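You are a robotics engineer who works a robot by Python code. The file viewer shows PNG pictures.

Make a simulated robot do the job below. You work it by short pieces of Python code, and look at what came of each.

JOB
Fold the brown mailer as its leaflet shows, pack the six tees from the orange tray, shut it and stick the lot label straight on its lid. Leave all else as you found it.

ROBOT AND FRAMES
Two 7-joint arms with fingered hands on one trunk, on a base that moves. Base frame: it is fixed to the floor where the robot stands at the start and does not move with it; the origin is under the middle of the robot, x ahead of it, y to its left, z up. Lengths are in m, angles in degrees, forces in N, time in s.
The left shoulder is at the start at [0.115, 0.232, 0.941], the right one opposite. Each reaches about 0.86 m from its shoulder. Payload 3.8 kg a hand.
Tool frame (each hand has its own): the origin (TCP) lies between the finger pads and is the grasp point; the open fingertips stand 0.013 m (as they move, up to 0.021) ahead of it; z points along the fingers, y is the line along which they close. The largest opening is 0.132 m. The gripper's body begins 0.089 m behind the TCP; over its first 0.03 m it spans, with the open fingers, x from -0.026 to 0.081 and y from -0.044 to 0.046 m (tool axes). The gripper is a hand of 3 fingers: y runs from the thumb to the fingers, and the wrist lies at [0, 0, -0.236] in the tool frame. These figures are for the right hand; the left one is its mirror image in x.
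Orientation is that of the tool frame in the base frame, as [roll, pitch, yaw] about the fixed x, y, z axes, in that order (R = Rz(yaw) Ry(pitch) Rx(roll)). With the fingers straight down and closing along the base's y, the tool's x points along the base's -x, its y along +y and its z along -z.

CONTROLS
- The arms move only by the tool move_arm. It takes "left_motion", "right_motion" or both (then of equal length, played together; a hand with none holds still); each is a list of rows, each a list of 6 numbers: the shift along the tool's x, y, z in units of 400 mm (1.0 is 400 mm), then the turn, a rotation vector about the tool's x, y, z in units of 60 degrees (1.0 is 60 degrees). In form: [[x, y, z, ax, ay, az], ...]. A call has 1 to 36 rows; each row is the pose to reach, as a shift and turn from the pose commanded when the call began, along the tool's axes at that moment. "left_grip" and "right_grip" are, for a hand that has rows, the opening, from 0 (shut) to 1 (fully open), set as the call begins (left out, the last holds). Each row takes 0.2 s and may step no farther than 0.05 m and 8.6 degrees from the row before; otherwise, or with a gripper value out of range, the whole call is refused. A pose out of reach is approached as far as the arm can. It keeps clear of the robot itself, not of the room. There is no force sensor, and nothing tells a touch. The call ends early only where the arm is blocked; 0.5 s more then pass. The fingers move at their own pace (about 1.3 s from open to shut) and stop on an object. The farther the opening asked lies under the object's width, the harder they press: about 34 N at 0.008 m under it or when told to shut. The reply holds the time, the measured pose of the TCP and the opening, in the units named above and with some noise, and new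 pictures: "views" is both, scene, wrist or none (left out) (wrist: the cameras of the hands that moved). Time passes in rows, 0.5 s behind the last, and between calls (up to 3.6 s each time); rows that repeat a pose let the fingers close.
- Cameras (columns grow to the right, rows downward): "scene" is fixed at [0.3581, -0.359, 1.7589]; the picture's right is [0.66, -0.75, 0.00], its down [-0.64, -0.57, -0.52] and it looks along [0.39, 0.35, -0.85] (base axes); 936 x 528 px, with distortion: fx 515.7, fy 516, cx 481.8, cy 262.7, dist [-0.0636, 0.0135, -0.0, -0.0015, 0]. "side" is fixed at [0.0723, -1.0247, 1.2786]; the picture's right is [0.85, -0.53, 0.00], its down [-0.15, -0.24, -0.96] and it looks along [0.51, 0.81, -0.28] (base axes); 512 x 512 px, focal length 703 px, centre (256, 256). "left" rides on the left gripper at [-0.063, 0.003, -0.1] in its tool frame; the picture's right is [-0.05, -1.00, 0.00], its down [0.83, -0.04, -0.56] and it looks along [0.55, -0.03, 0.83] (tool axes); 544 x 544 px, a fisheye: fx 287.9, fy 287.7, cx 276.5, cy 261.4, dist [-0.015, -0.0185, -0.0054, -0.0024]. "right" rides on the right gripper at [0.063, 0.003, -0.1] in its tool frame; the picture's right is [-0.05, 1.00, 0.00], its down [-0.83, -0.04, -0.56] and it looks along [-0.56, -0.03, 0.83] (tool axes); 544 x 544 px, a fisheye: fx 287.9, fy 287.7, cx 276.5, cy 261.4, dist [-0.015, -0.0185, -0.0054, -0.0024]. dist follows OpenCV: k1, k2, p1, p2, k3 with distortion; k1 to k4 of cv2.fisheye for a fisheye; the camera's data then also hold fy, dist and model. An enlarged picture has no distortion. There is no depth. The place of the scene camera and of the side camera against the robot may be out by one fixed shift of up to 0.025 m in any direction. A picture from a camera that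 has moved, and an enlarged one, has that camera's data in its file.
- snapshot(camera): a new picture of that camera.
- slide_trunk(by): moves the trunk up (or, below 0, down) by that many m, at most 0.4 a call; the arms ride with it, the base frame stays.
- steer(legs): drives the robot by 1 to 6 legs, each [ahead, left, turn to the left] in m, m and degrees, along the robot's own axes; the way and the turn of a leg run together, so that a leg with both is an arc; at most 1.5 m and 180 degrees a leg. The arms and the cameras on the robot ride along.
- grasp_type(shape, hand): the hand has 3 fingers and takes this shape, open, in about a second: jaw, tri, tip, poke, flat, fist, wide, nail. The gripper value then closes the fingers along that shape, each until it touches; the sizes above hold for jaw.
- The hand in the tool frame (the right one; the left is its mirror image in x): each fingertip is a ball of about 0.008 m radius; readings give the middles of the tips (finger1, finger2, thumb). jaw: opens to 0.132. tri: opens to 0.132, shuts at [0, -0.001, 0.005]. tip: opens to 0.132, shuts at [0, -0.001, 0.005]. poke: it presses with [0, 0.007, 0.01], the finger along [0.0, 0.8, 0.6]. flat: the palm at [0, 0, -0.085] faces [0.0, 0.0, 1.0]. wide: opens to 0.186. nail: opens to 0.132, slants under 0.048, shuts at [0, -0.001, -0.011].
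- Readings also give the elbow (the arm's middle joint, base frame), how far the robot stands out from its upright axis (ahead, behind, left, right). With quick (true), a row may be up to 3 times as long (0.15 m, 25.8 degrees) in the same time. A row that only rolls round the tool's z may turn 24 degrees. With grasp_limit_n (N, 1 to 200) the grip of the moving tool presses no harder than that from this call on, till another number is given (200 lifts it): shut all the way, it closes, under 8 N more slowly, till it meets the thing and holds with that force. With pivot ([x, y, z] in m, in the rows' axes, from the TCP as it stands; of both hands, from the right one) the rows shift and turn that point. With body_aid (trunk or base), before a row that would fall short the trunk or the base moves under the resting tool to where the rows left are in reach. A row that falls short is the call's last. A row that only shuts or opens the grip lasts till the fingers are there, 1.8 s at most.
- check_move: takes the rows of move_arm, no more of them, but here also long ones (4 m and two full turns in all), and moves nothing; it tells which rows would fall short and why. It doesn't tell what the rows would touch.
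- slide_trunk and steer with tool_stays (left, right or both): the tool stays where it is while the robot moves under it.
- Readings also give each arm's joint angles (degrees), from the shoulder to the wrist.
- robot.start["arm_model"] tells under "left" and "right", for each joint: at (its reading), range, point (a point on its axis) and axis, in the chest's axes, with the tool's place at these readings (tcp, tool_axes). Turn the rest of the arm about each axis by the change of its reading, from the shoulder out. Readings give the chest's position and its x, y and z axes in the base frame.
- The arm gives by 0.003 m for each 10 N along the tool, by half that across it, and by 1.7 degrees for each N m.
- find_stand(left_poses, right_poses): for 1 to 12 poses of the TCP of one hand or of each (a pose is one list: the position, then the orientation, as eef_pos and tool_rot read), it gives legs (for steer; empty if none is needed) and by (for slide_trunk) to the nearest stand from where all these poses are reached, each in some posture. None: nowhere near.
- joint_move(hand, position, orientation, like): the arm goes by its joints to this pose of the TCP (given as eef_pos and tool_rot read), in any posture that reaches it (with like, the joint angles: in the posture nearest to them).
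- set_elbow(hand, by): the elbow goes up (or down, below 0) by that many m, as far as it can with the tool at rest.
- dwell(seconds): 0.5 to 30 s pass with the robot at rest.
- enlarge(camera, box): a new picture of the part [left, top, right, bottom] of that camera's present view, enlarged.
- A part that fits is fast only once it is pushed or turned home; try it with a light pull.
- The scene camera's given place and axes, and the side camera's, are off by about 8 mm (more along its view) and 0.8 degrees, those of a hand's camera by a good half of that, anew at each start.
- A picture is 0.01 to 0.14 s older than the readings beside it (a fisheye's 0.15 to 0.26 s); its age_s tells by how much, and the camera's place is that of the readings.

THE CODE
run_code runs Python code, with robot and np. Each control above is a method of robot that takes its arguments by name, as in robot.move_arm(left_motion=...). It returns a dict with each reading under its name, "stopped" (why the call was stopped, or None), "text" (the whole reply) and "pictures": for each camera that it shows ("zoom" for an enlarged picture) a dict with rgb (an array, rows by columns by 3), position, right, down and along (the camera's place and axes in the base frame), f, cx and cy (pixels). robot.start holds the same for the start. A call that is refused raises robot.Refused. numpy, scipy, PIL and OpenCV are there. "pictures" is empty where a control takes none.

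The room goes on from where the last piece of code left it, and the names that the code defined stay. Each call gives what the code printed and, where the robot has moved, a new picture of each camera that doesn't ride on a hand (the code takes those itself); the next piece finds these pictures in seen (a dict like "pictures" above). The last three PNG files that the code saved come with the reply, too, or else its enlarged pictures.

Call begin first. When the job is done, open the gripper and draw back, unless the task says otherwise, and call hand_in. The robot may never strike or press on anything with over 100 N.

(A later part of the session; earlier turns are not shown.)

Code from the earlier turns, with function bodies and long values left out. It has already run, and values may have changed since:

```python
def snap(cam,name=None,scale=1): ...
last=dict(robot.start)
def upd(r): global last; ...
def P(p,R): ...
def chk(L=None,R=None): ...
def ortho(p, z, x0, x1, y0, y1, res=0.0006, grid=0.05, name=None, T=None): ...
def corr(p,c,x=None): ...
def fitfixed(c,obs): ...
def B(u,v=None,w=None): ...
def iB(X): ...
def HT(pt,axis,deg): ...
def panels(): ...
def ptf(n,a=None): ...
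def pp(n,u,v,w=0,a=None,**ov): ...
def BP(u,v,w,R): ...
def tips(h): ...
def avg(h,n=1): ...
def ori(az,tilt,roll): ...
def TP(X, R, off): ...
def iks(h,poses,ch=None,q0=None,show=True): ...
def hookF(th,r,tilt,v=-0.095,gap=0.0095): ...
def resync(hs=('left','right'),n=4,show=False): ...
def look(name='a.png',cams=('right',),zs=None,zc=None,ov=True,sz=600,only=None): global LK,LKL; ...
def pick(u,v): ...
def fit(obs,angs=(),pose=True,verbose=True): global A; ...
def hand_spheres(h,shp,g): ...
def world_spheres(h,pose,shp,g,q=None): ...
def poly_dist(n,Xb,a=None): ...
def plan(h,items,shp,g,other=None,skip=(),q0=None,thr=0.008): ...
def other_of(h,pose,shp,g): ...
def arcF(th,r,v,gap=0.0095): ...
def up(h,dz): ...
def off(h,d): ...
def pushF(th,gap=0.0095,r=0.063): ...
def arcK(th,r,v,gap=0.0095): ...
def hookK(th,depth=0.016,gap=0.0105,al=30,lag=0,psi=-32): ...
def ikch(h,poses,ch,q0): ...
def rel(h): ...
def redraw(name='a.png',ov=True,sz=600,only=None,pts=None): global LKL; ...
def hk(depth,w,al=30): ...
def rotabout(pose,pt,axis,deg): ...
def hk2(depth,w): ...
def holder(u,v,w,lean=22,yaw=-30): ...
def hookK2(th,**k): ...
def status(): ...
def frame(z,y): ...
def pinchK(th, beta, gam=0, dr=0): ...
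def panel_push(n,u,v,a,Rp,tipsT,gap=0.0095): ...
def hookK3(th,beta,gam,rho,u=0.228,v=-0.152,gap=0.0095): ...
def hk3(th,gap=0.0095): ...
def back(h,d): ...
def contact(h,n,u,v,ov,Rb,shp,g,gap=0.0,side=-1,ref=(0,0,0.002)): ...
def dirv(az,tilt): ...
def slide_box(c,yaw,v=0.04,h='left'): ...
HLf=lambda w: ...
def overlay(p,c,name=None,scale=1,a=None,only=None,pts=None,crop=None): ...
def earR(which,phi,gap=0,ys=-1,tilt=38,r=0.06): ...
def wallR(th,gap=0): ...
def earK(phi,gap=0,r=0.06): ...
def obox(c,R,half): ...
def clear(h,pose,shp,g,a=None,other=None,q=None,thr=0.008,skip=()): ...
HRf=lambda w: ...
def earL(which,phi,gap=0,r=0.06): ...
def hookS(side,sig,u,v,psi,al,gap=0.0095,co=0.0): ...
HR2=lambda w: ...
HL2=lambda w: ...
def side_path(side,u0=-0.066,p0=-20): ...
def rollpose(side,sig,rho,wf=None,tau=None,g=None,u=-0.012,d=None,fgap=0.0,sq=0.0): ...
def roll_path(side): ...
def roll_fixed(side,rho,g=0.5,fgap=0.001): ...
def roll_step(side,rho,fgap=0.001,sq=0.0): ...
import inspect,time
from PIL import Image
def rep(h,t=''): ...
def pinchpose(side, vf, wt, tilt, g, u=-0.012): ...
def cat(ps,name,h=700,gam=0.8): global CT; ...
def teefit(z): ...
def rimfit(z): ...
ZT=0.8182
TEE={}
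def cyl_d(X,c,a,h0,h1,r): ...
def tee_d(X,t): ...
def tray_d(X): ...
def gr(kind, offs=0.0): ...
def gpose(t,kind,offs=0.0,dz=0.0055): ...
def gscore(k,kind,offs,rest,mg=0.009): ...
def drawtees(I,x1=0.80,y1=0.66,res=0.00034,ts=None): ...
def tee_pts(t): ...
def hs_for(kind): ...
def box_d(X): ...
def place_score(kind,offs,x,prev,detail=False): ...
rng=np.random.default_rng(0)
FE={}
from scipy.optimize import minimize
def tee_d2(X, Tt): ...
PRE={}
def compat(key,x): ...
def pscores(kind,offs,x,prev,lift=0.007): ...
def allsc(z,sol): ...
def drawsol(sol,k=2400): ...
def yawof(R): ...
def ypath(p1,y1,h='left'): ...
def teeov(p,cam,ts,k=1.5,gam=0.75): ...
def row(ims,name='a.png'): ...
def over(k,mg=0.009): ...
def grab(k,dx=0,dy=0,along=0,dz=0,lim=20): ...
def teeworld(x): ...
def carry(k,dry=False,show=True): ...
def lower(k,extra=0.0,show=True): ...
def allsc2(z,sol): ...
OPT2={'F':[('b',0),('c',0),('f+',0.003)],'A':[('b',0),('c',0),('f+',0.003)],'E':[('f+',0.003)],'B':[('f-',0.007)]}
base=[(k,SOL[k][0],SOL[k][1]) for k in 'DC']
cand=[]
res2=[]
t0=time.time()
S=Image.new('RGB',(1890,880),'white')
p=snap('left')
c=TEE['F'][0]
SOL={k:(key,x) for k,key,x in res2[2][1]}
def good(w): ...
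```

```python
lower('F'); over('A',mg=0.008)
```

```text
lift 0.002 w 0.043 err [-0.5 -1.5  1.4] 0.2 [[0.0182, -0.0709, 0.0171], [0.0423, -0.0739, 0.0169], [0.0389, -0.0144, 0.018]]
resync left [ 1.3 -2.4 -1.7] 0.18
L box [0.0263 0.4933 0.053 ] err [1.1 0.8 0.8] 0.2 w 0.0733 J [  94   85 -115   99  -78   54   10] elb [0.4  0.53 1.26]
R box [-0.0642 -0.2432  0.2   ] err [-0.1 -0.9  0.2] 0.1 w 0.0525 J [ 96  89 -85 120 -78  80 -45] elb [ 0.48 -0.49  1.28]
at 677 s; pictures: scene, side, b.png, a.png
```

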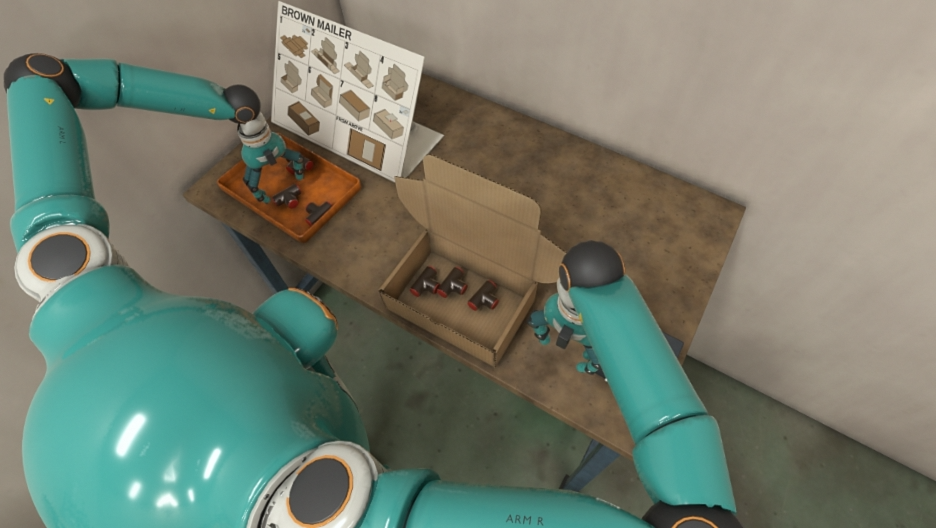

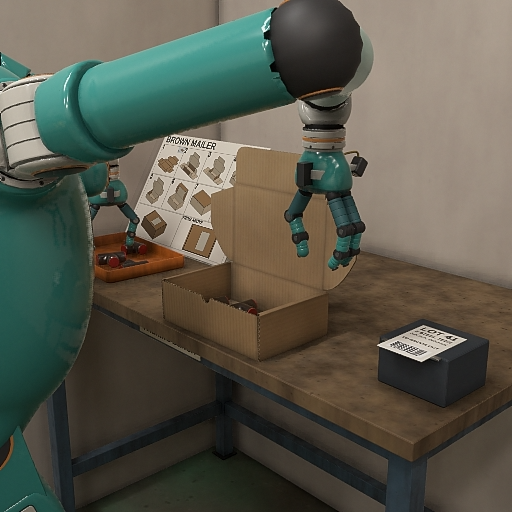

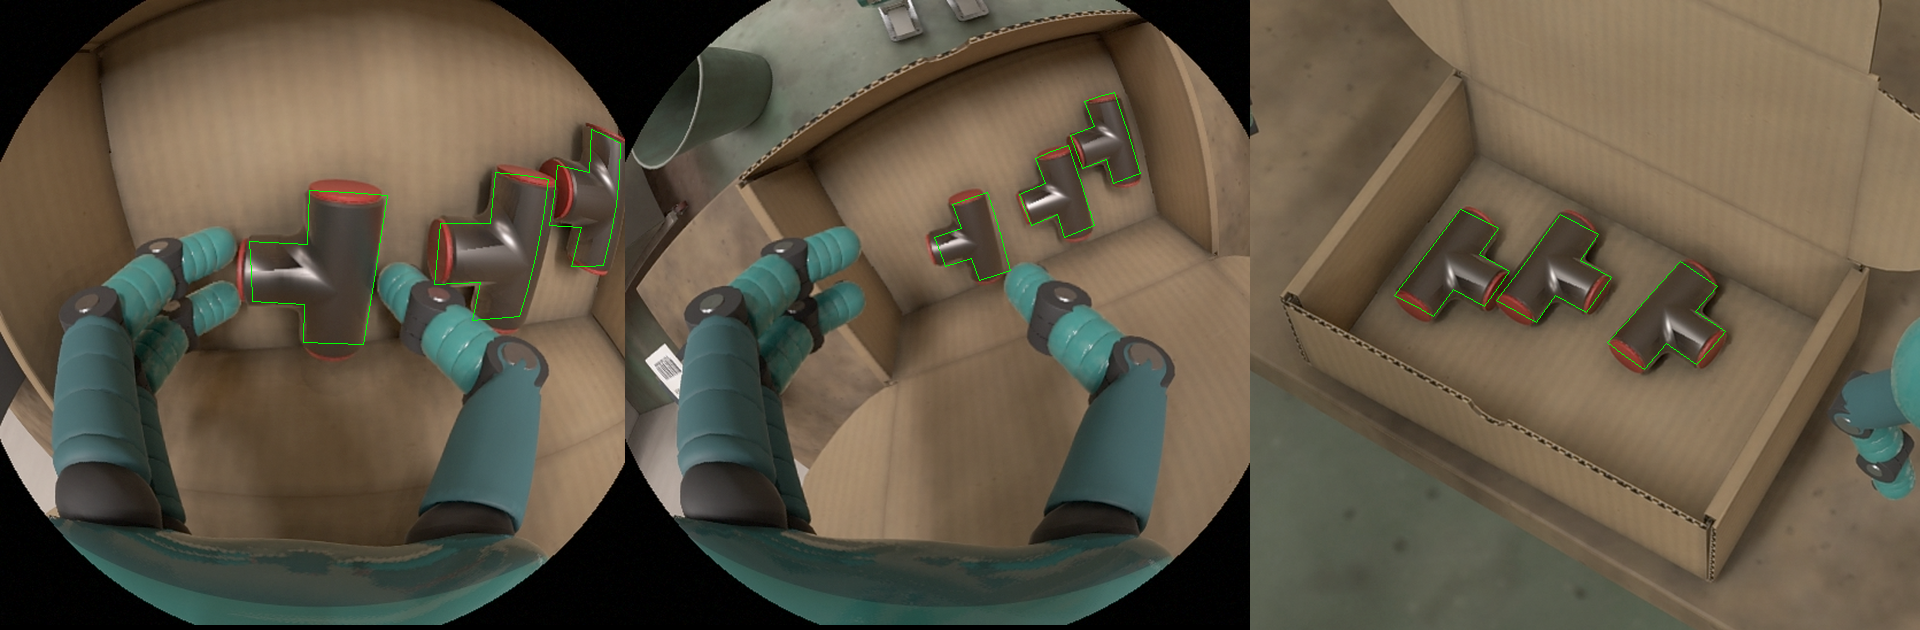

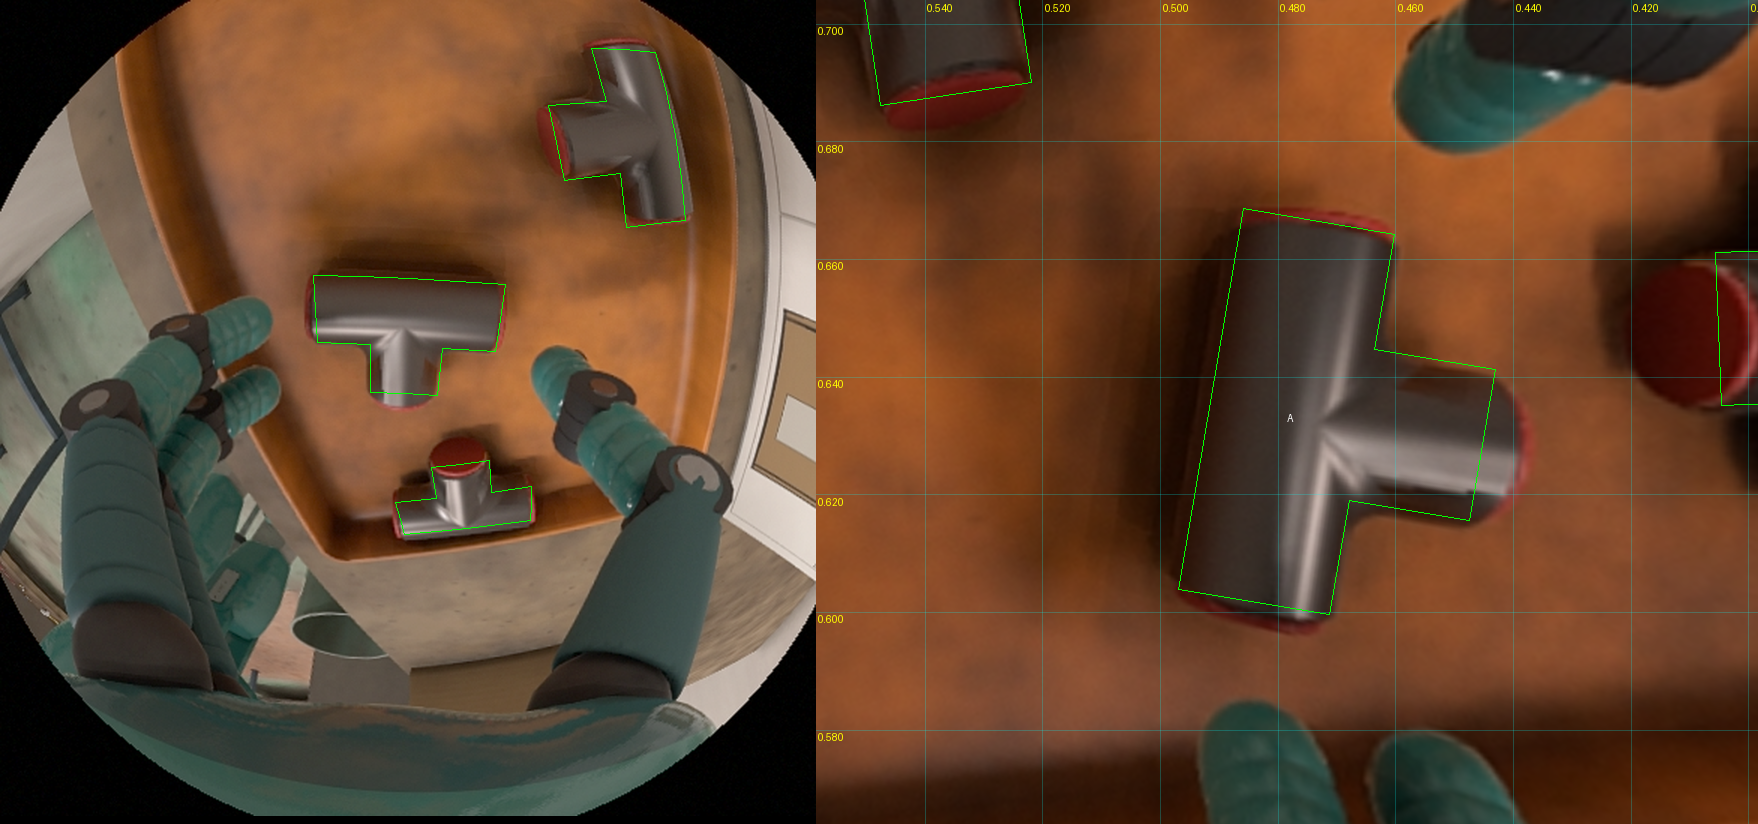

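```python
grab('A',-0.0007,0.0005,along=-0.0007); Image.open('a.png').save('c.png')
if good(0.060): carry('A')
```

```text
down w 0.0733 err [-1.3  2.6  1.3] 0.2 [[-0.0148, 0.5206, 0.0155], [-0.0234, 0.4985, 0.0154], [0.0661, 0.4785, 0.0163]]
closed 0.0601 [[-0.0119, 0.0395, 0.0045], [0.0123, 0.039, 0.0053], [0.0004, -0.038, 0.0038]]
lifted 0.0601 [[-0.0119, 0.0395, 0.0045], [0.0123, 0.039, 0.0053], [0.0004, -0.038, 0.0038]]
[-0.042  0.03   0.125] [ 138   14 -133   97  -31   37  149] m13 []
[-0.042  0.03   0.069] [ 135    7 -138   95  -27   30  145] m8 ['F/f-2 11']
[-0.042  0.03   0.021] [ 130    2 -141   92  -25   25  145] m4 ['F/f-1 9']
resync left [-3.   1.5  0.4] 0.13
L box [-0.0424  0.0309  0.1099] err [ 0.1  0.6 -0.1] 0.3 w 0.0598 J [ 117   26 -108   98  -70   56  173] elb [0.57 0.25 1.31]
R box [-0.0644 -0.2432  0.2002] err [-0.3 -0.9  0.4] 0.1 w 0.0525 J [ 96  89 -86 119 -78  80 -45] elb [ 0.48 -0.49  1.29]
at 689 s; pictures: scene, side, c.png, a.png
```

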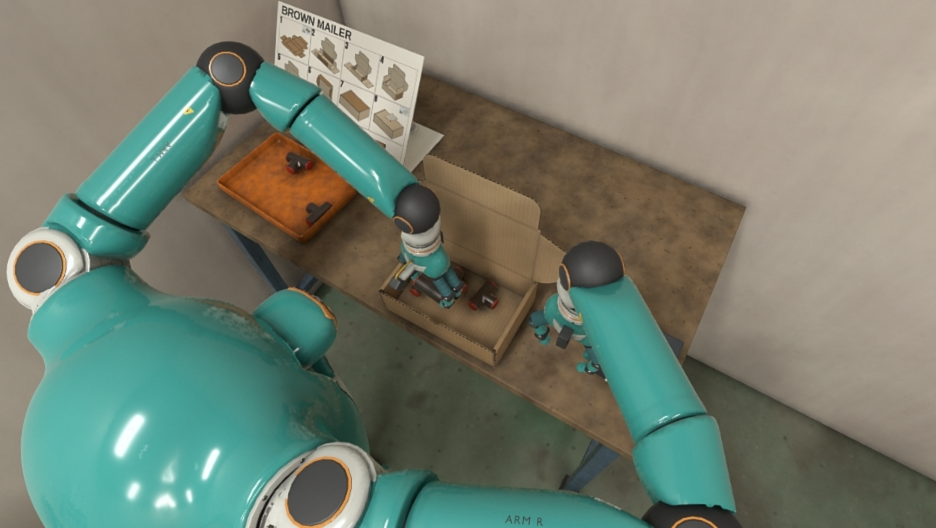

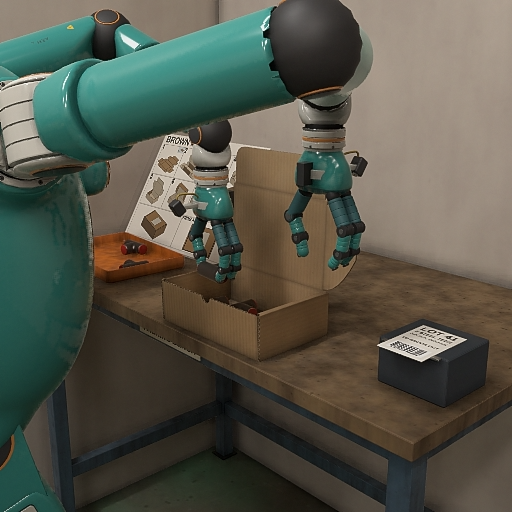

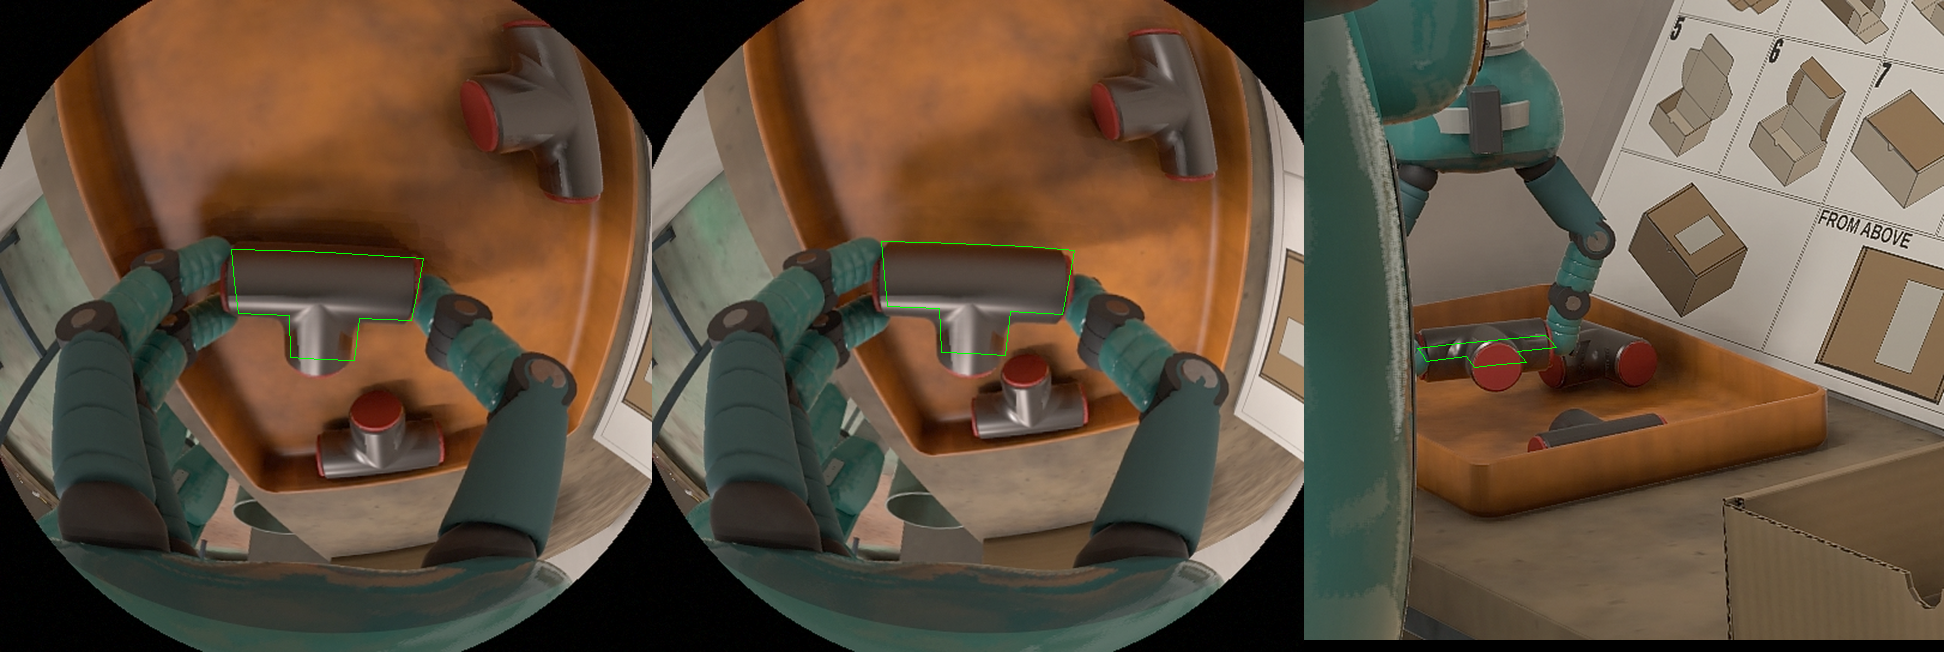

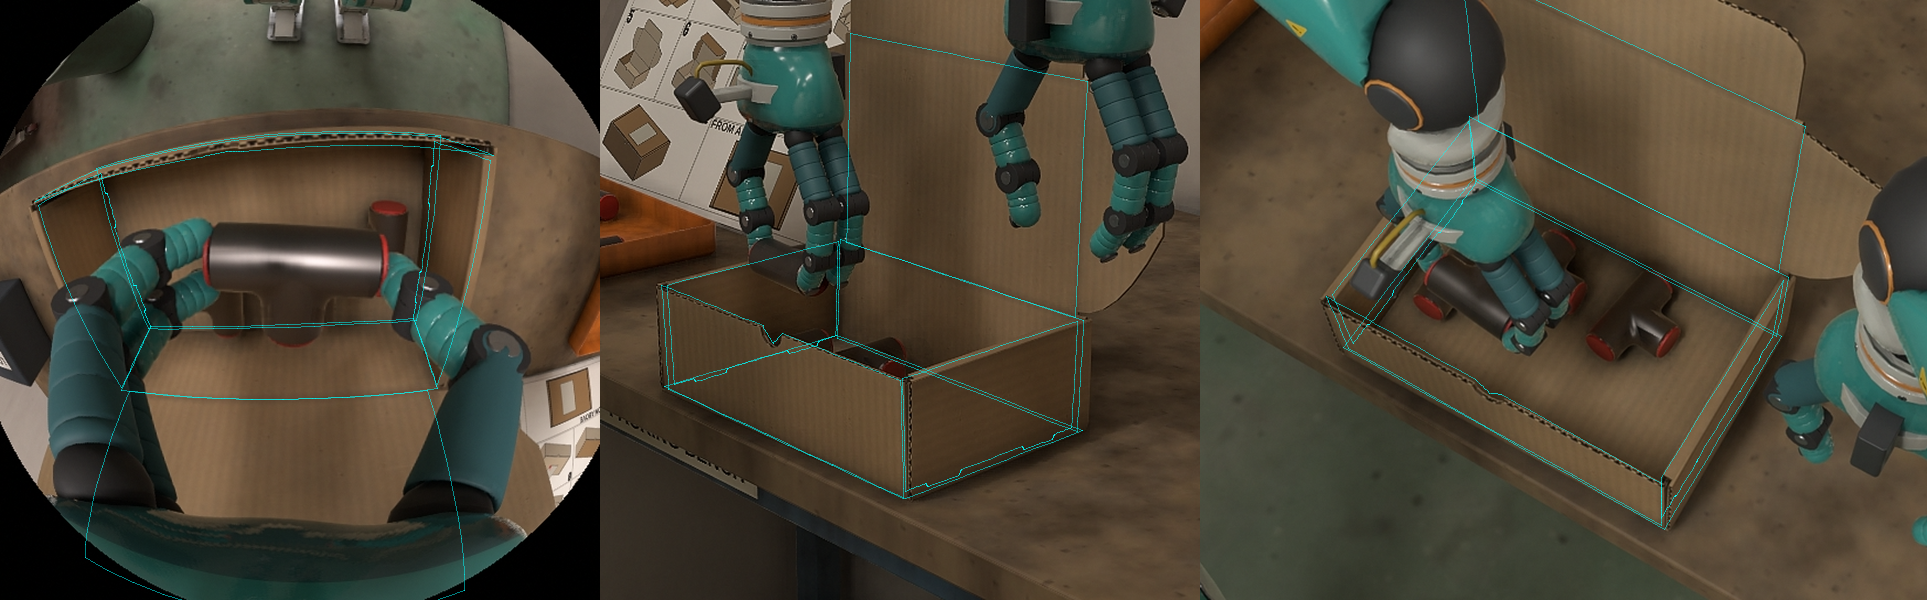

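```python
r=upd(robot.set_elbow(hand='left',by=0.02)); status()
ps,w=gpose(teeworld(SOL['A'][1]),*SOL['A'][0]); print(chk(L=[P(ps[0]+[0,0,0.05],ps[1]),ps]))
```

```text
L box [-0.0421  0.0312  0.11  ] err [0.4 1.  0. ] 0.4 w 0.0598 J [ 121   24 -113   98  -65   51  170] elb [0.57 0.24 1.33]
R box [-0.0641 -0.243   0.2003] err [ 0.  -0.6  0.5] 0.1 w 0.0525 J [ 96  89 -85 120 -78  80 -45] elb [ 0.48 -0.49  1.28]
every row is in reach
left fingertips at the last pose, as now bent (base frame): [[0.639, -0.032, 0.818], [0.663, -0.03, 0.818], [0.646, 0.046, 0.819]]
{'stopped': None, 'text': 'every row is in reach\nleft fingertips at the last pose, as now bent (base frame): [[0.639, -0.032, 0.818], [0.663, -0.03, 0.818], [0.646, 0.046, 0.819]]', 'every row is in reach': '', 'left fingertips at the last pose, as now bent (base frame)': [[0.639, -0.032, 0.818], [0.663, -0.03, 0.818], [0.646, 0.046, 0.819]], 'pictures': {}}
at 690 s; pictures: scene, side
```

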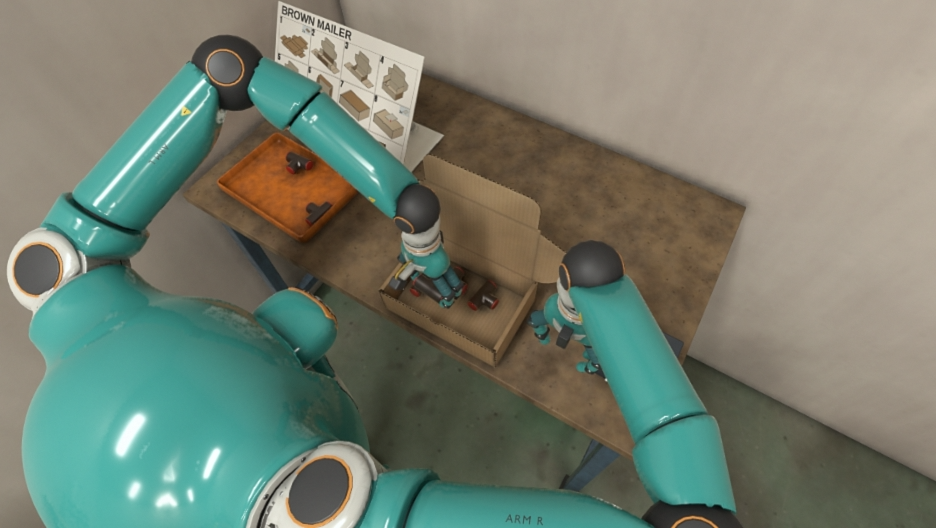

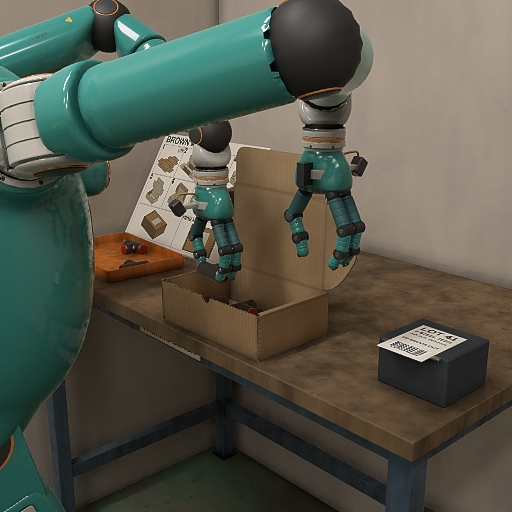

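```python
lower('A'); over('E',mg=0.012)
```

```text
lift 0.010 w 0.0598 err [ 2.3 -0.9  0.8] 0.5 [[-0.0564, -0.0086, 0.0249], [-0.0323, -0.0108, 0.0242], [-0.0356, 0.0671, 0.0254]]
resync left [1.6 3.1 2.7] 0.21
L box [0.121  0.5386 0.0517] err [ 0.5 -2.  -0.5] 0.3 w 0.0767 J [  86   71 -107   66  -65   62  -83] elb [0.45 0.51 1.22]
R box [-0.0639 -0.2431  0.2008] err [ 0.2 -0.8  1. ] 0.1 w 0.0525 J [ 95  89 -86 119 -78  80 -45] elb [ 0.48 -0.49  1.29]
at 708 s; pictures: scene, side, b.png, a.png
```

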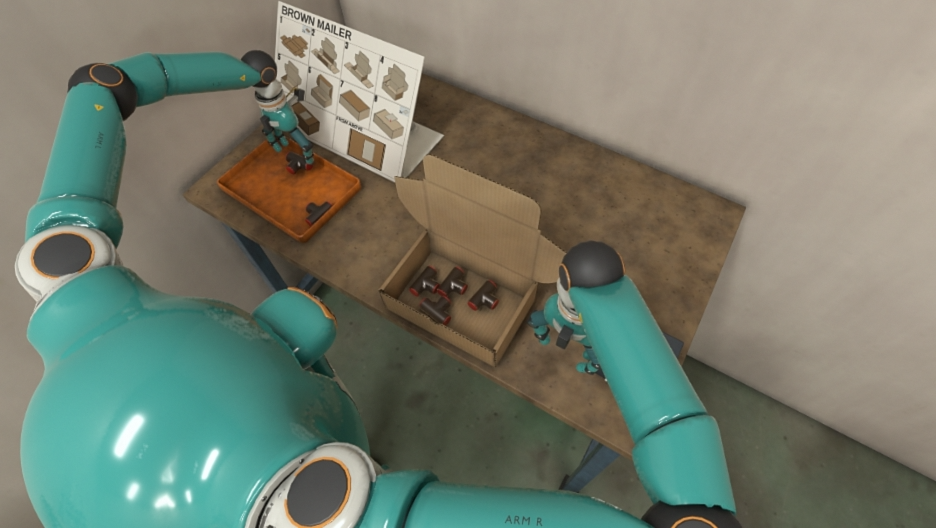

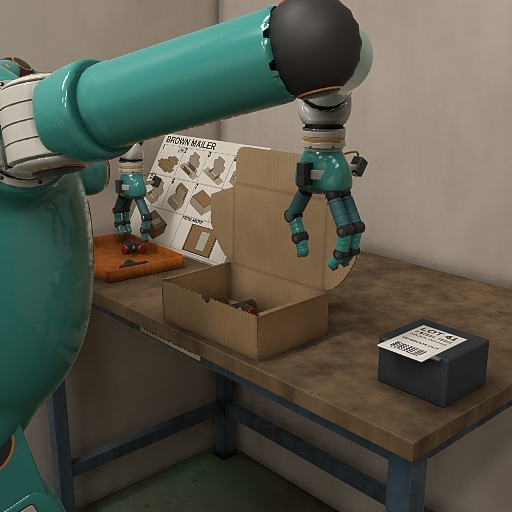

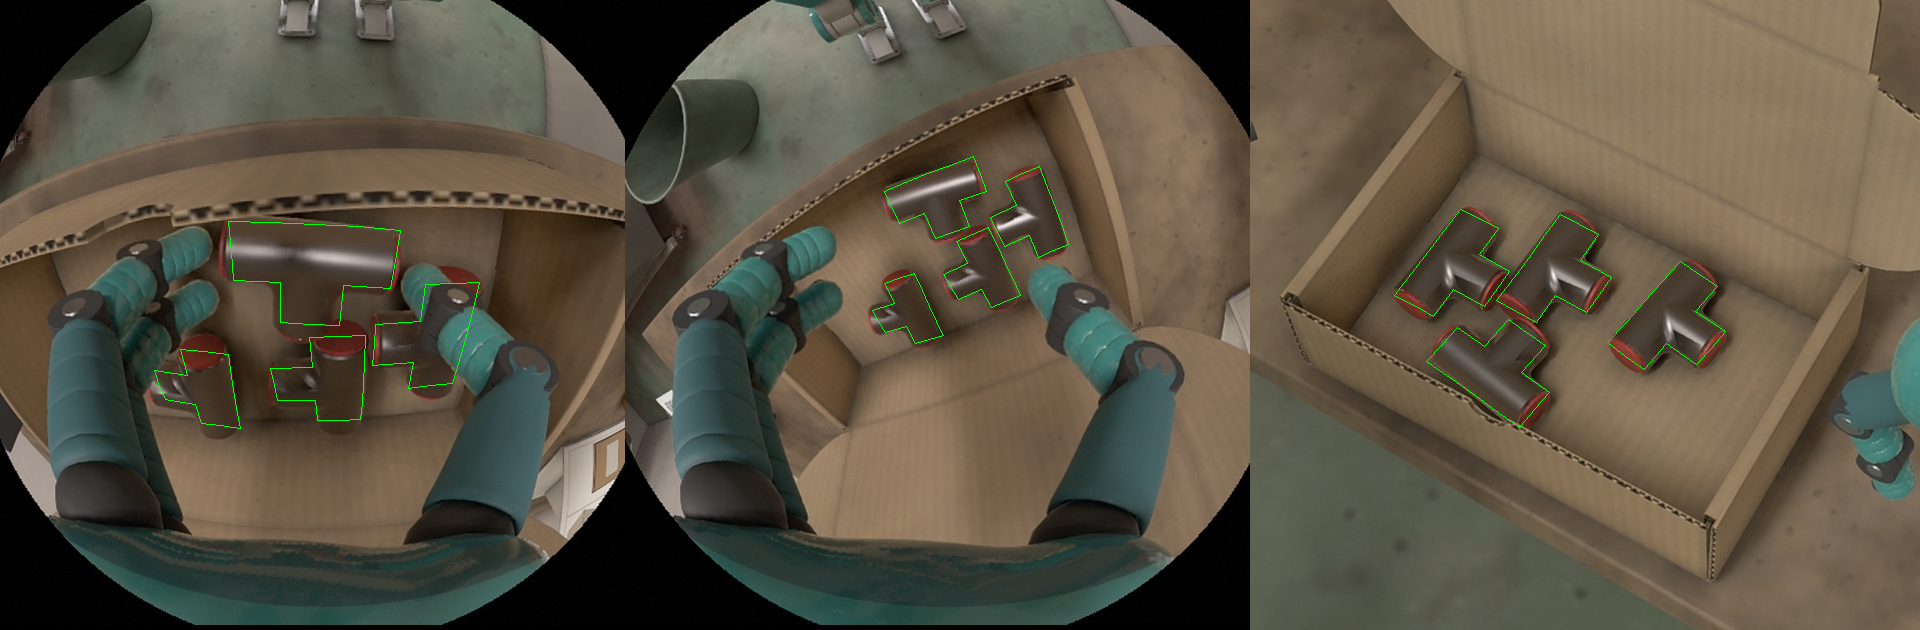

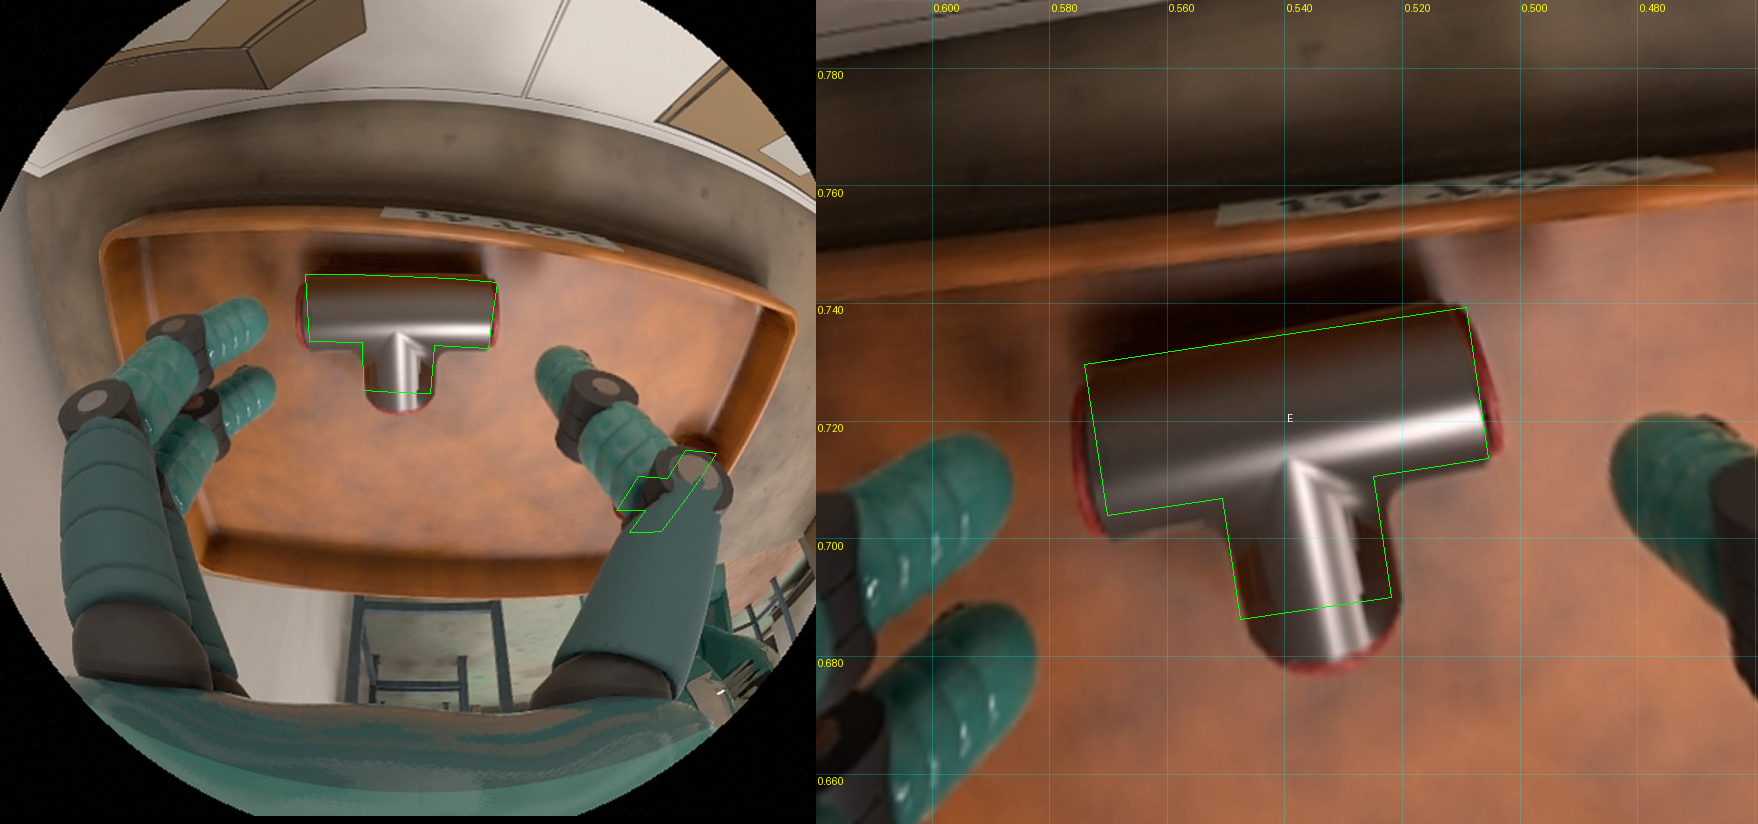

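```python
grab('E',-0.001,0.0); Image.open('a.png').save('c.png')
if good(0.060): carry('E')
```

```text
down w 0.0767 err [ 0.7 -4.9 -3.6] 0.4 [[0.1328, 0.5837, 0.0119], [0.1087, 0.5845, 0.0108], [0.1184, 0.4913, 0.0136]]
closed 0.0604 [[-0.0125, 0.0396, 0.0044], [0.0122, 0.0376, 0.0044], [0.0005, -0.0386, 0.0042]]
lifted 0.0604 [[-0.0125, 0.0396, 0.0044], [0.0122, 0.0376, 0.0044], [0.0005, -0.0386, 0.0042]]
[-0.029 -0.037  0.021] [ 95  11 -94  76 -89  69 -34] m33 ['F/th1 10']
resync left [ 2.  -4.2 -0.7] 0.39
L box [-0.03   -0.037   0.1099] err [-1.5 -0.5 -0.1] 0.4 w 0.0601 J [110  16 -97  82 -74  68 -34] elb [0.58 0.21 1.25]
R box [-0.0637 -0.243   0.2009] err [ 0.4 -0.7  1.1] 0.1 w 0.0525 J [ 95  89 -86 119 -78  80 -45] elb [ 0.48 -0.49  1.29]
at 720 s; pictures: scene, side, c.png, a.png
```

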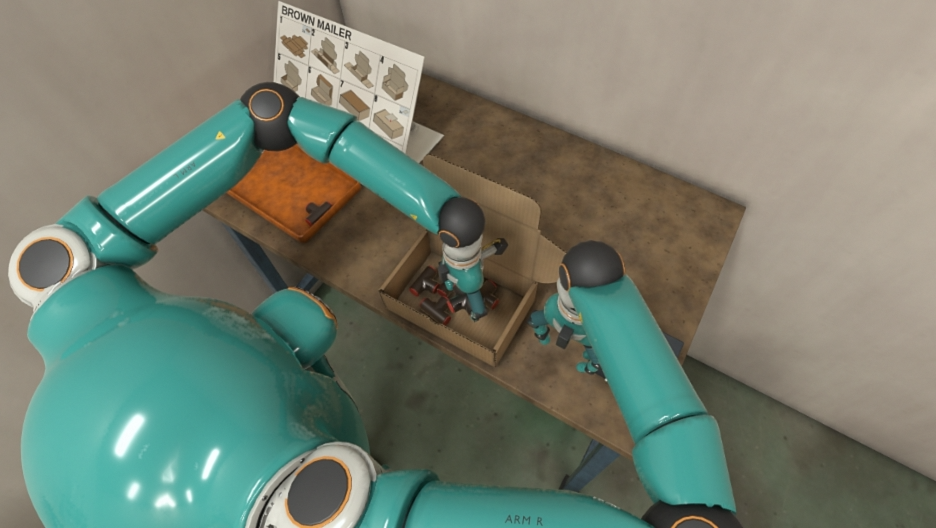

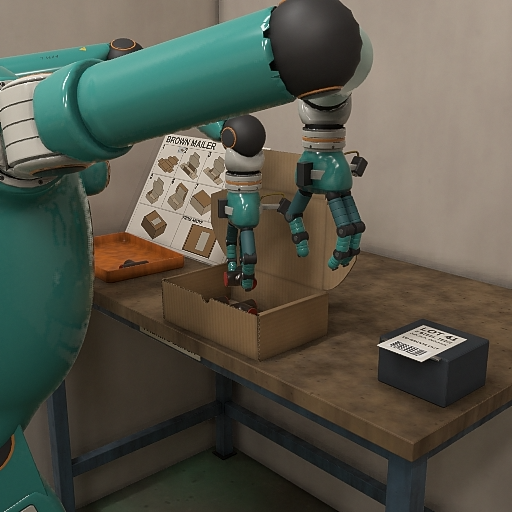

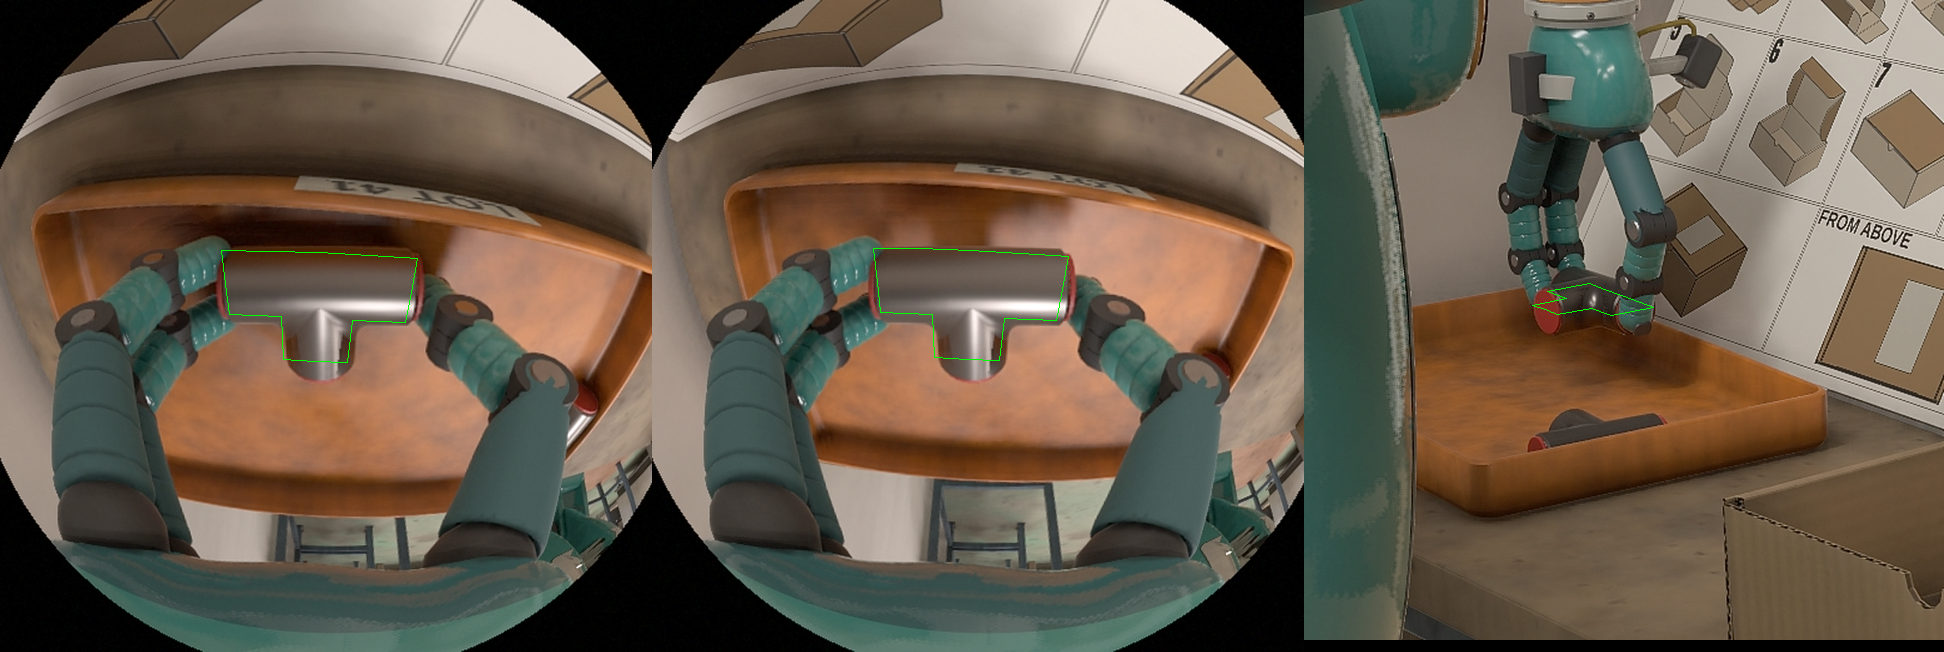

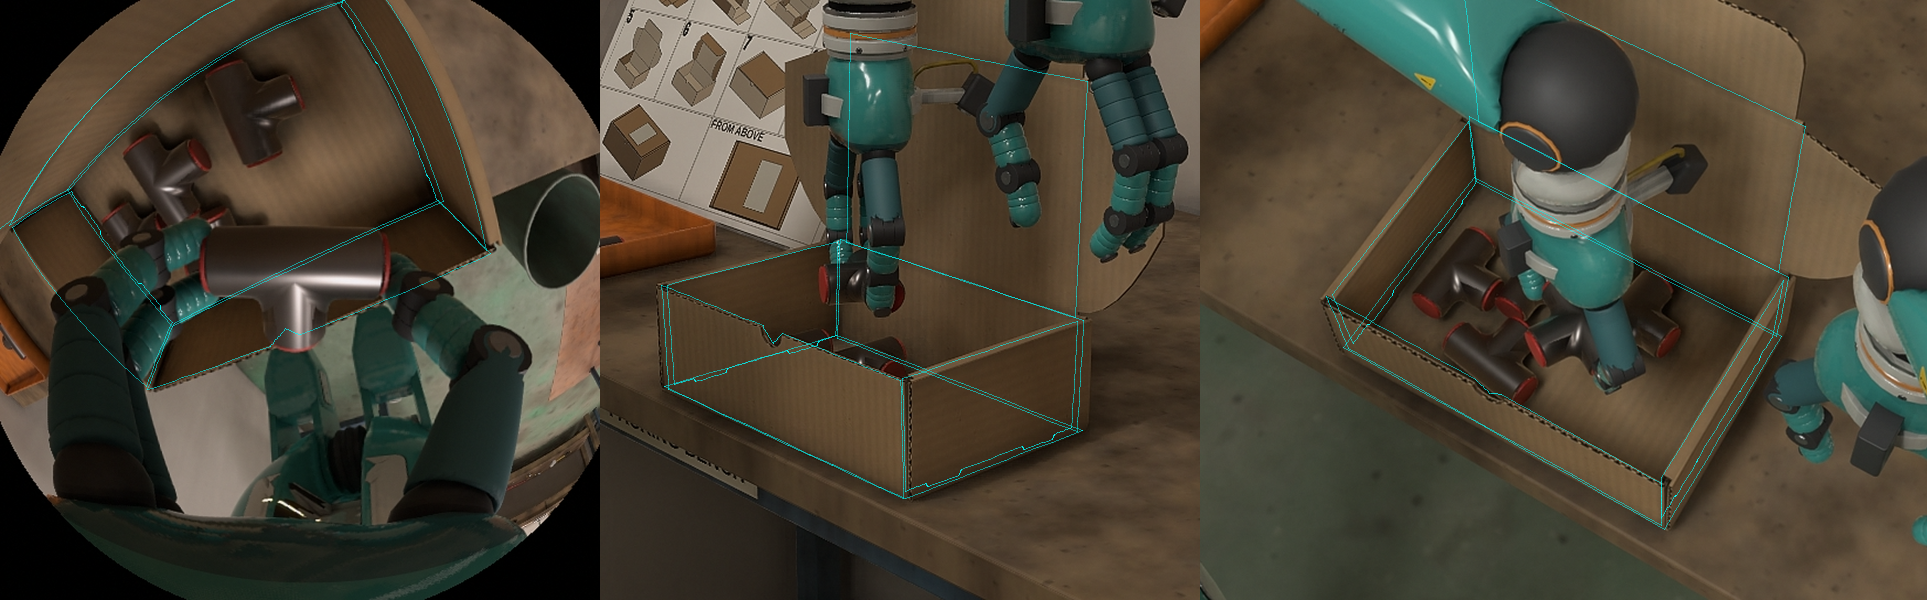

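```python
lower('E'); over('B',mg=0.008)
```

```text
lift 0.010 w 0.0601 err [-0.4  0.5  0.4] 0.4 [[0.0022, -0.0085, 0.0244], [-0.02, 0.0025, 0.0246], [-0.0493, -0.0688, 0.0247]]
resync left [-3.3 -1.   1. ] 0.34
L box [0.024  0.3937 0.0525] err [ 0.5 -0.3  0.3] 0.3 w 0.0727 J [ 100   74 -119  106  -82   52   41] elb [0.45 0.5  1.27]
R box [-0.0634 -0.243   0.2006] err [ 0.7 -0.6  0.8] 0.1 w 0.0525 J [ 96  89 -85 120 -78  80 -45] elb [ 0.48 -0.49  1.28]
at 735 s; pictures: scene, side, b.png, a.png
```

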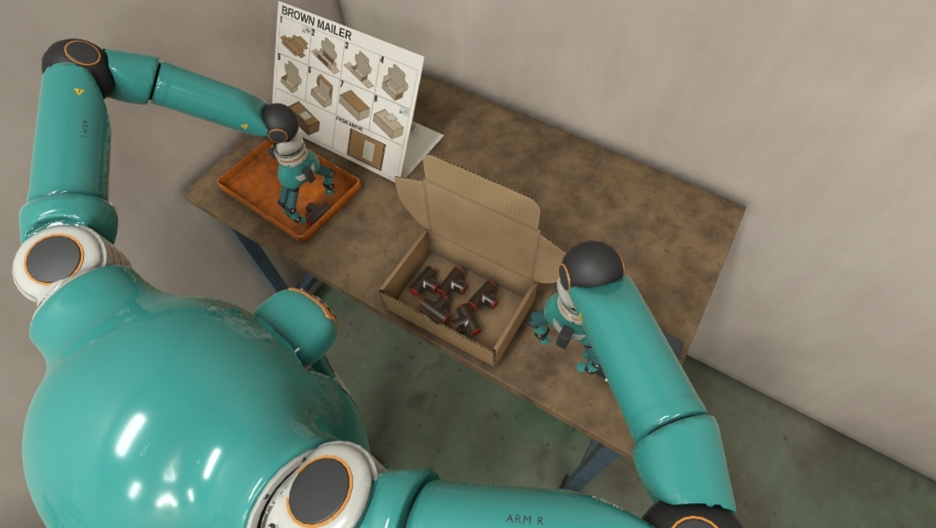

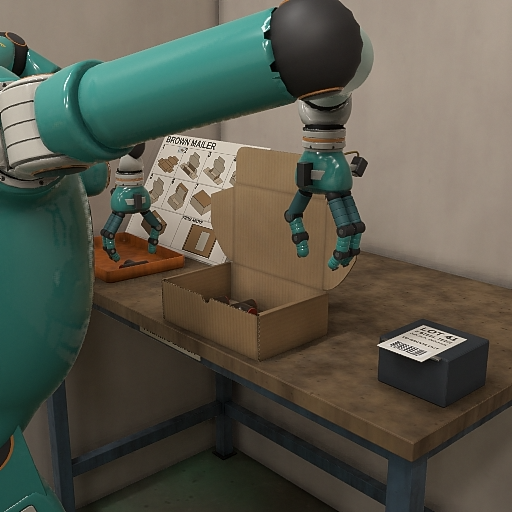

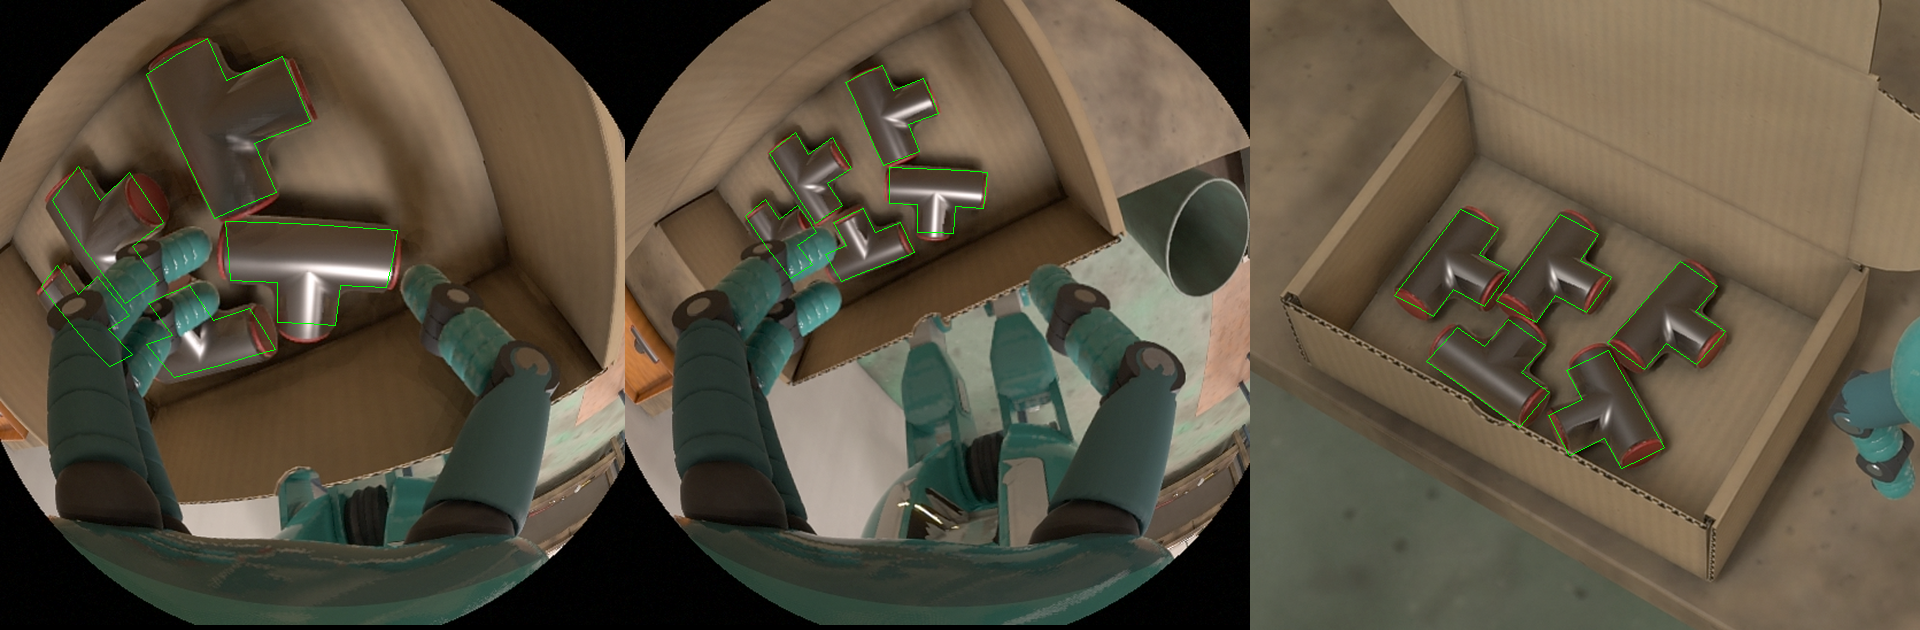

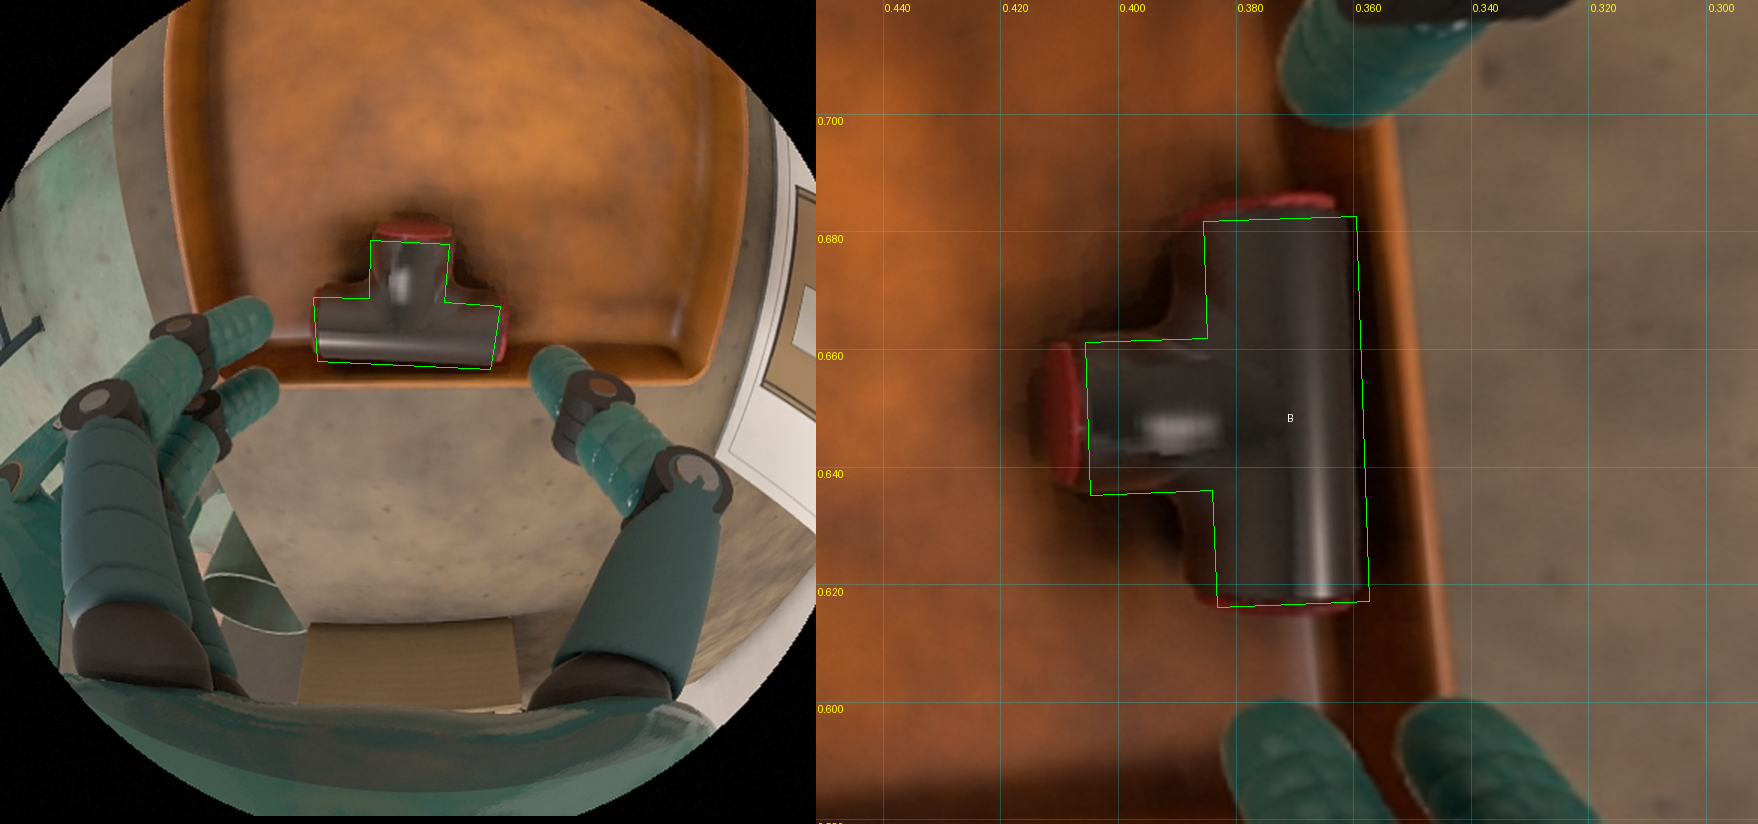

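```python
grab('B',0.0015,0.0015); Image.open('a.png').save('c.png')
```

```text
down w 0.0727 err [-0.7  1.2  0.3] 0.2 [[-0.0179, 0.415, 0.0158], [-0.0221, 0.3914, 0.0151], [0.0685, 0.3899, 0.0164]]
closed 0.0541 [[-0.0124, 0.0275, 0.0041], [0.0118, 0.0424, 0.0052], [-0.0002, -0.0345, 0.004]]
lifted 0.0541 [[-0.0123, 0.0283, 0.0048], [0.0118, 0.0429, 0.0058], [-0.0001, -0.033, 0.0043]]
at 739 s; pictures: scene, side, a.png, c.png
```

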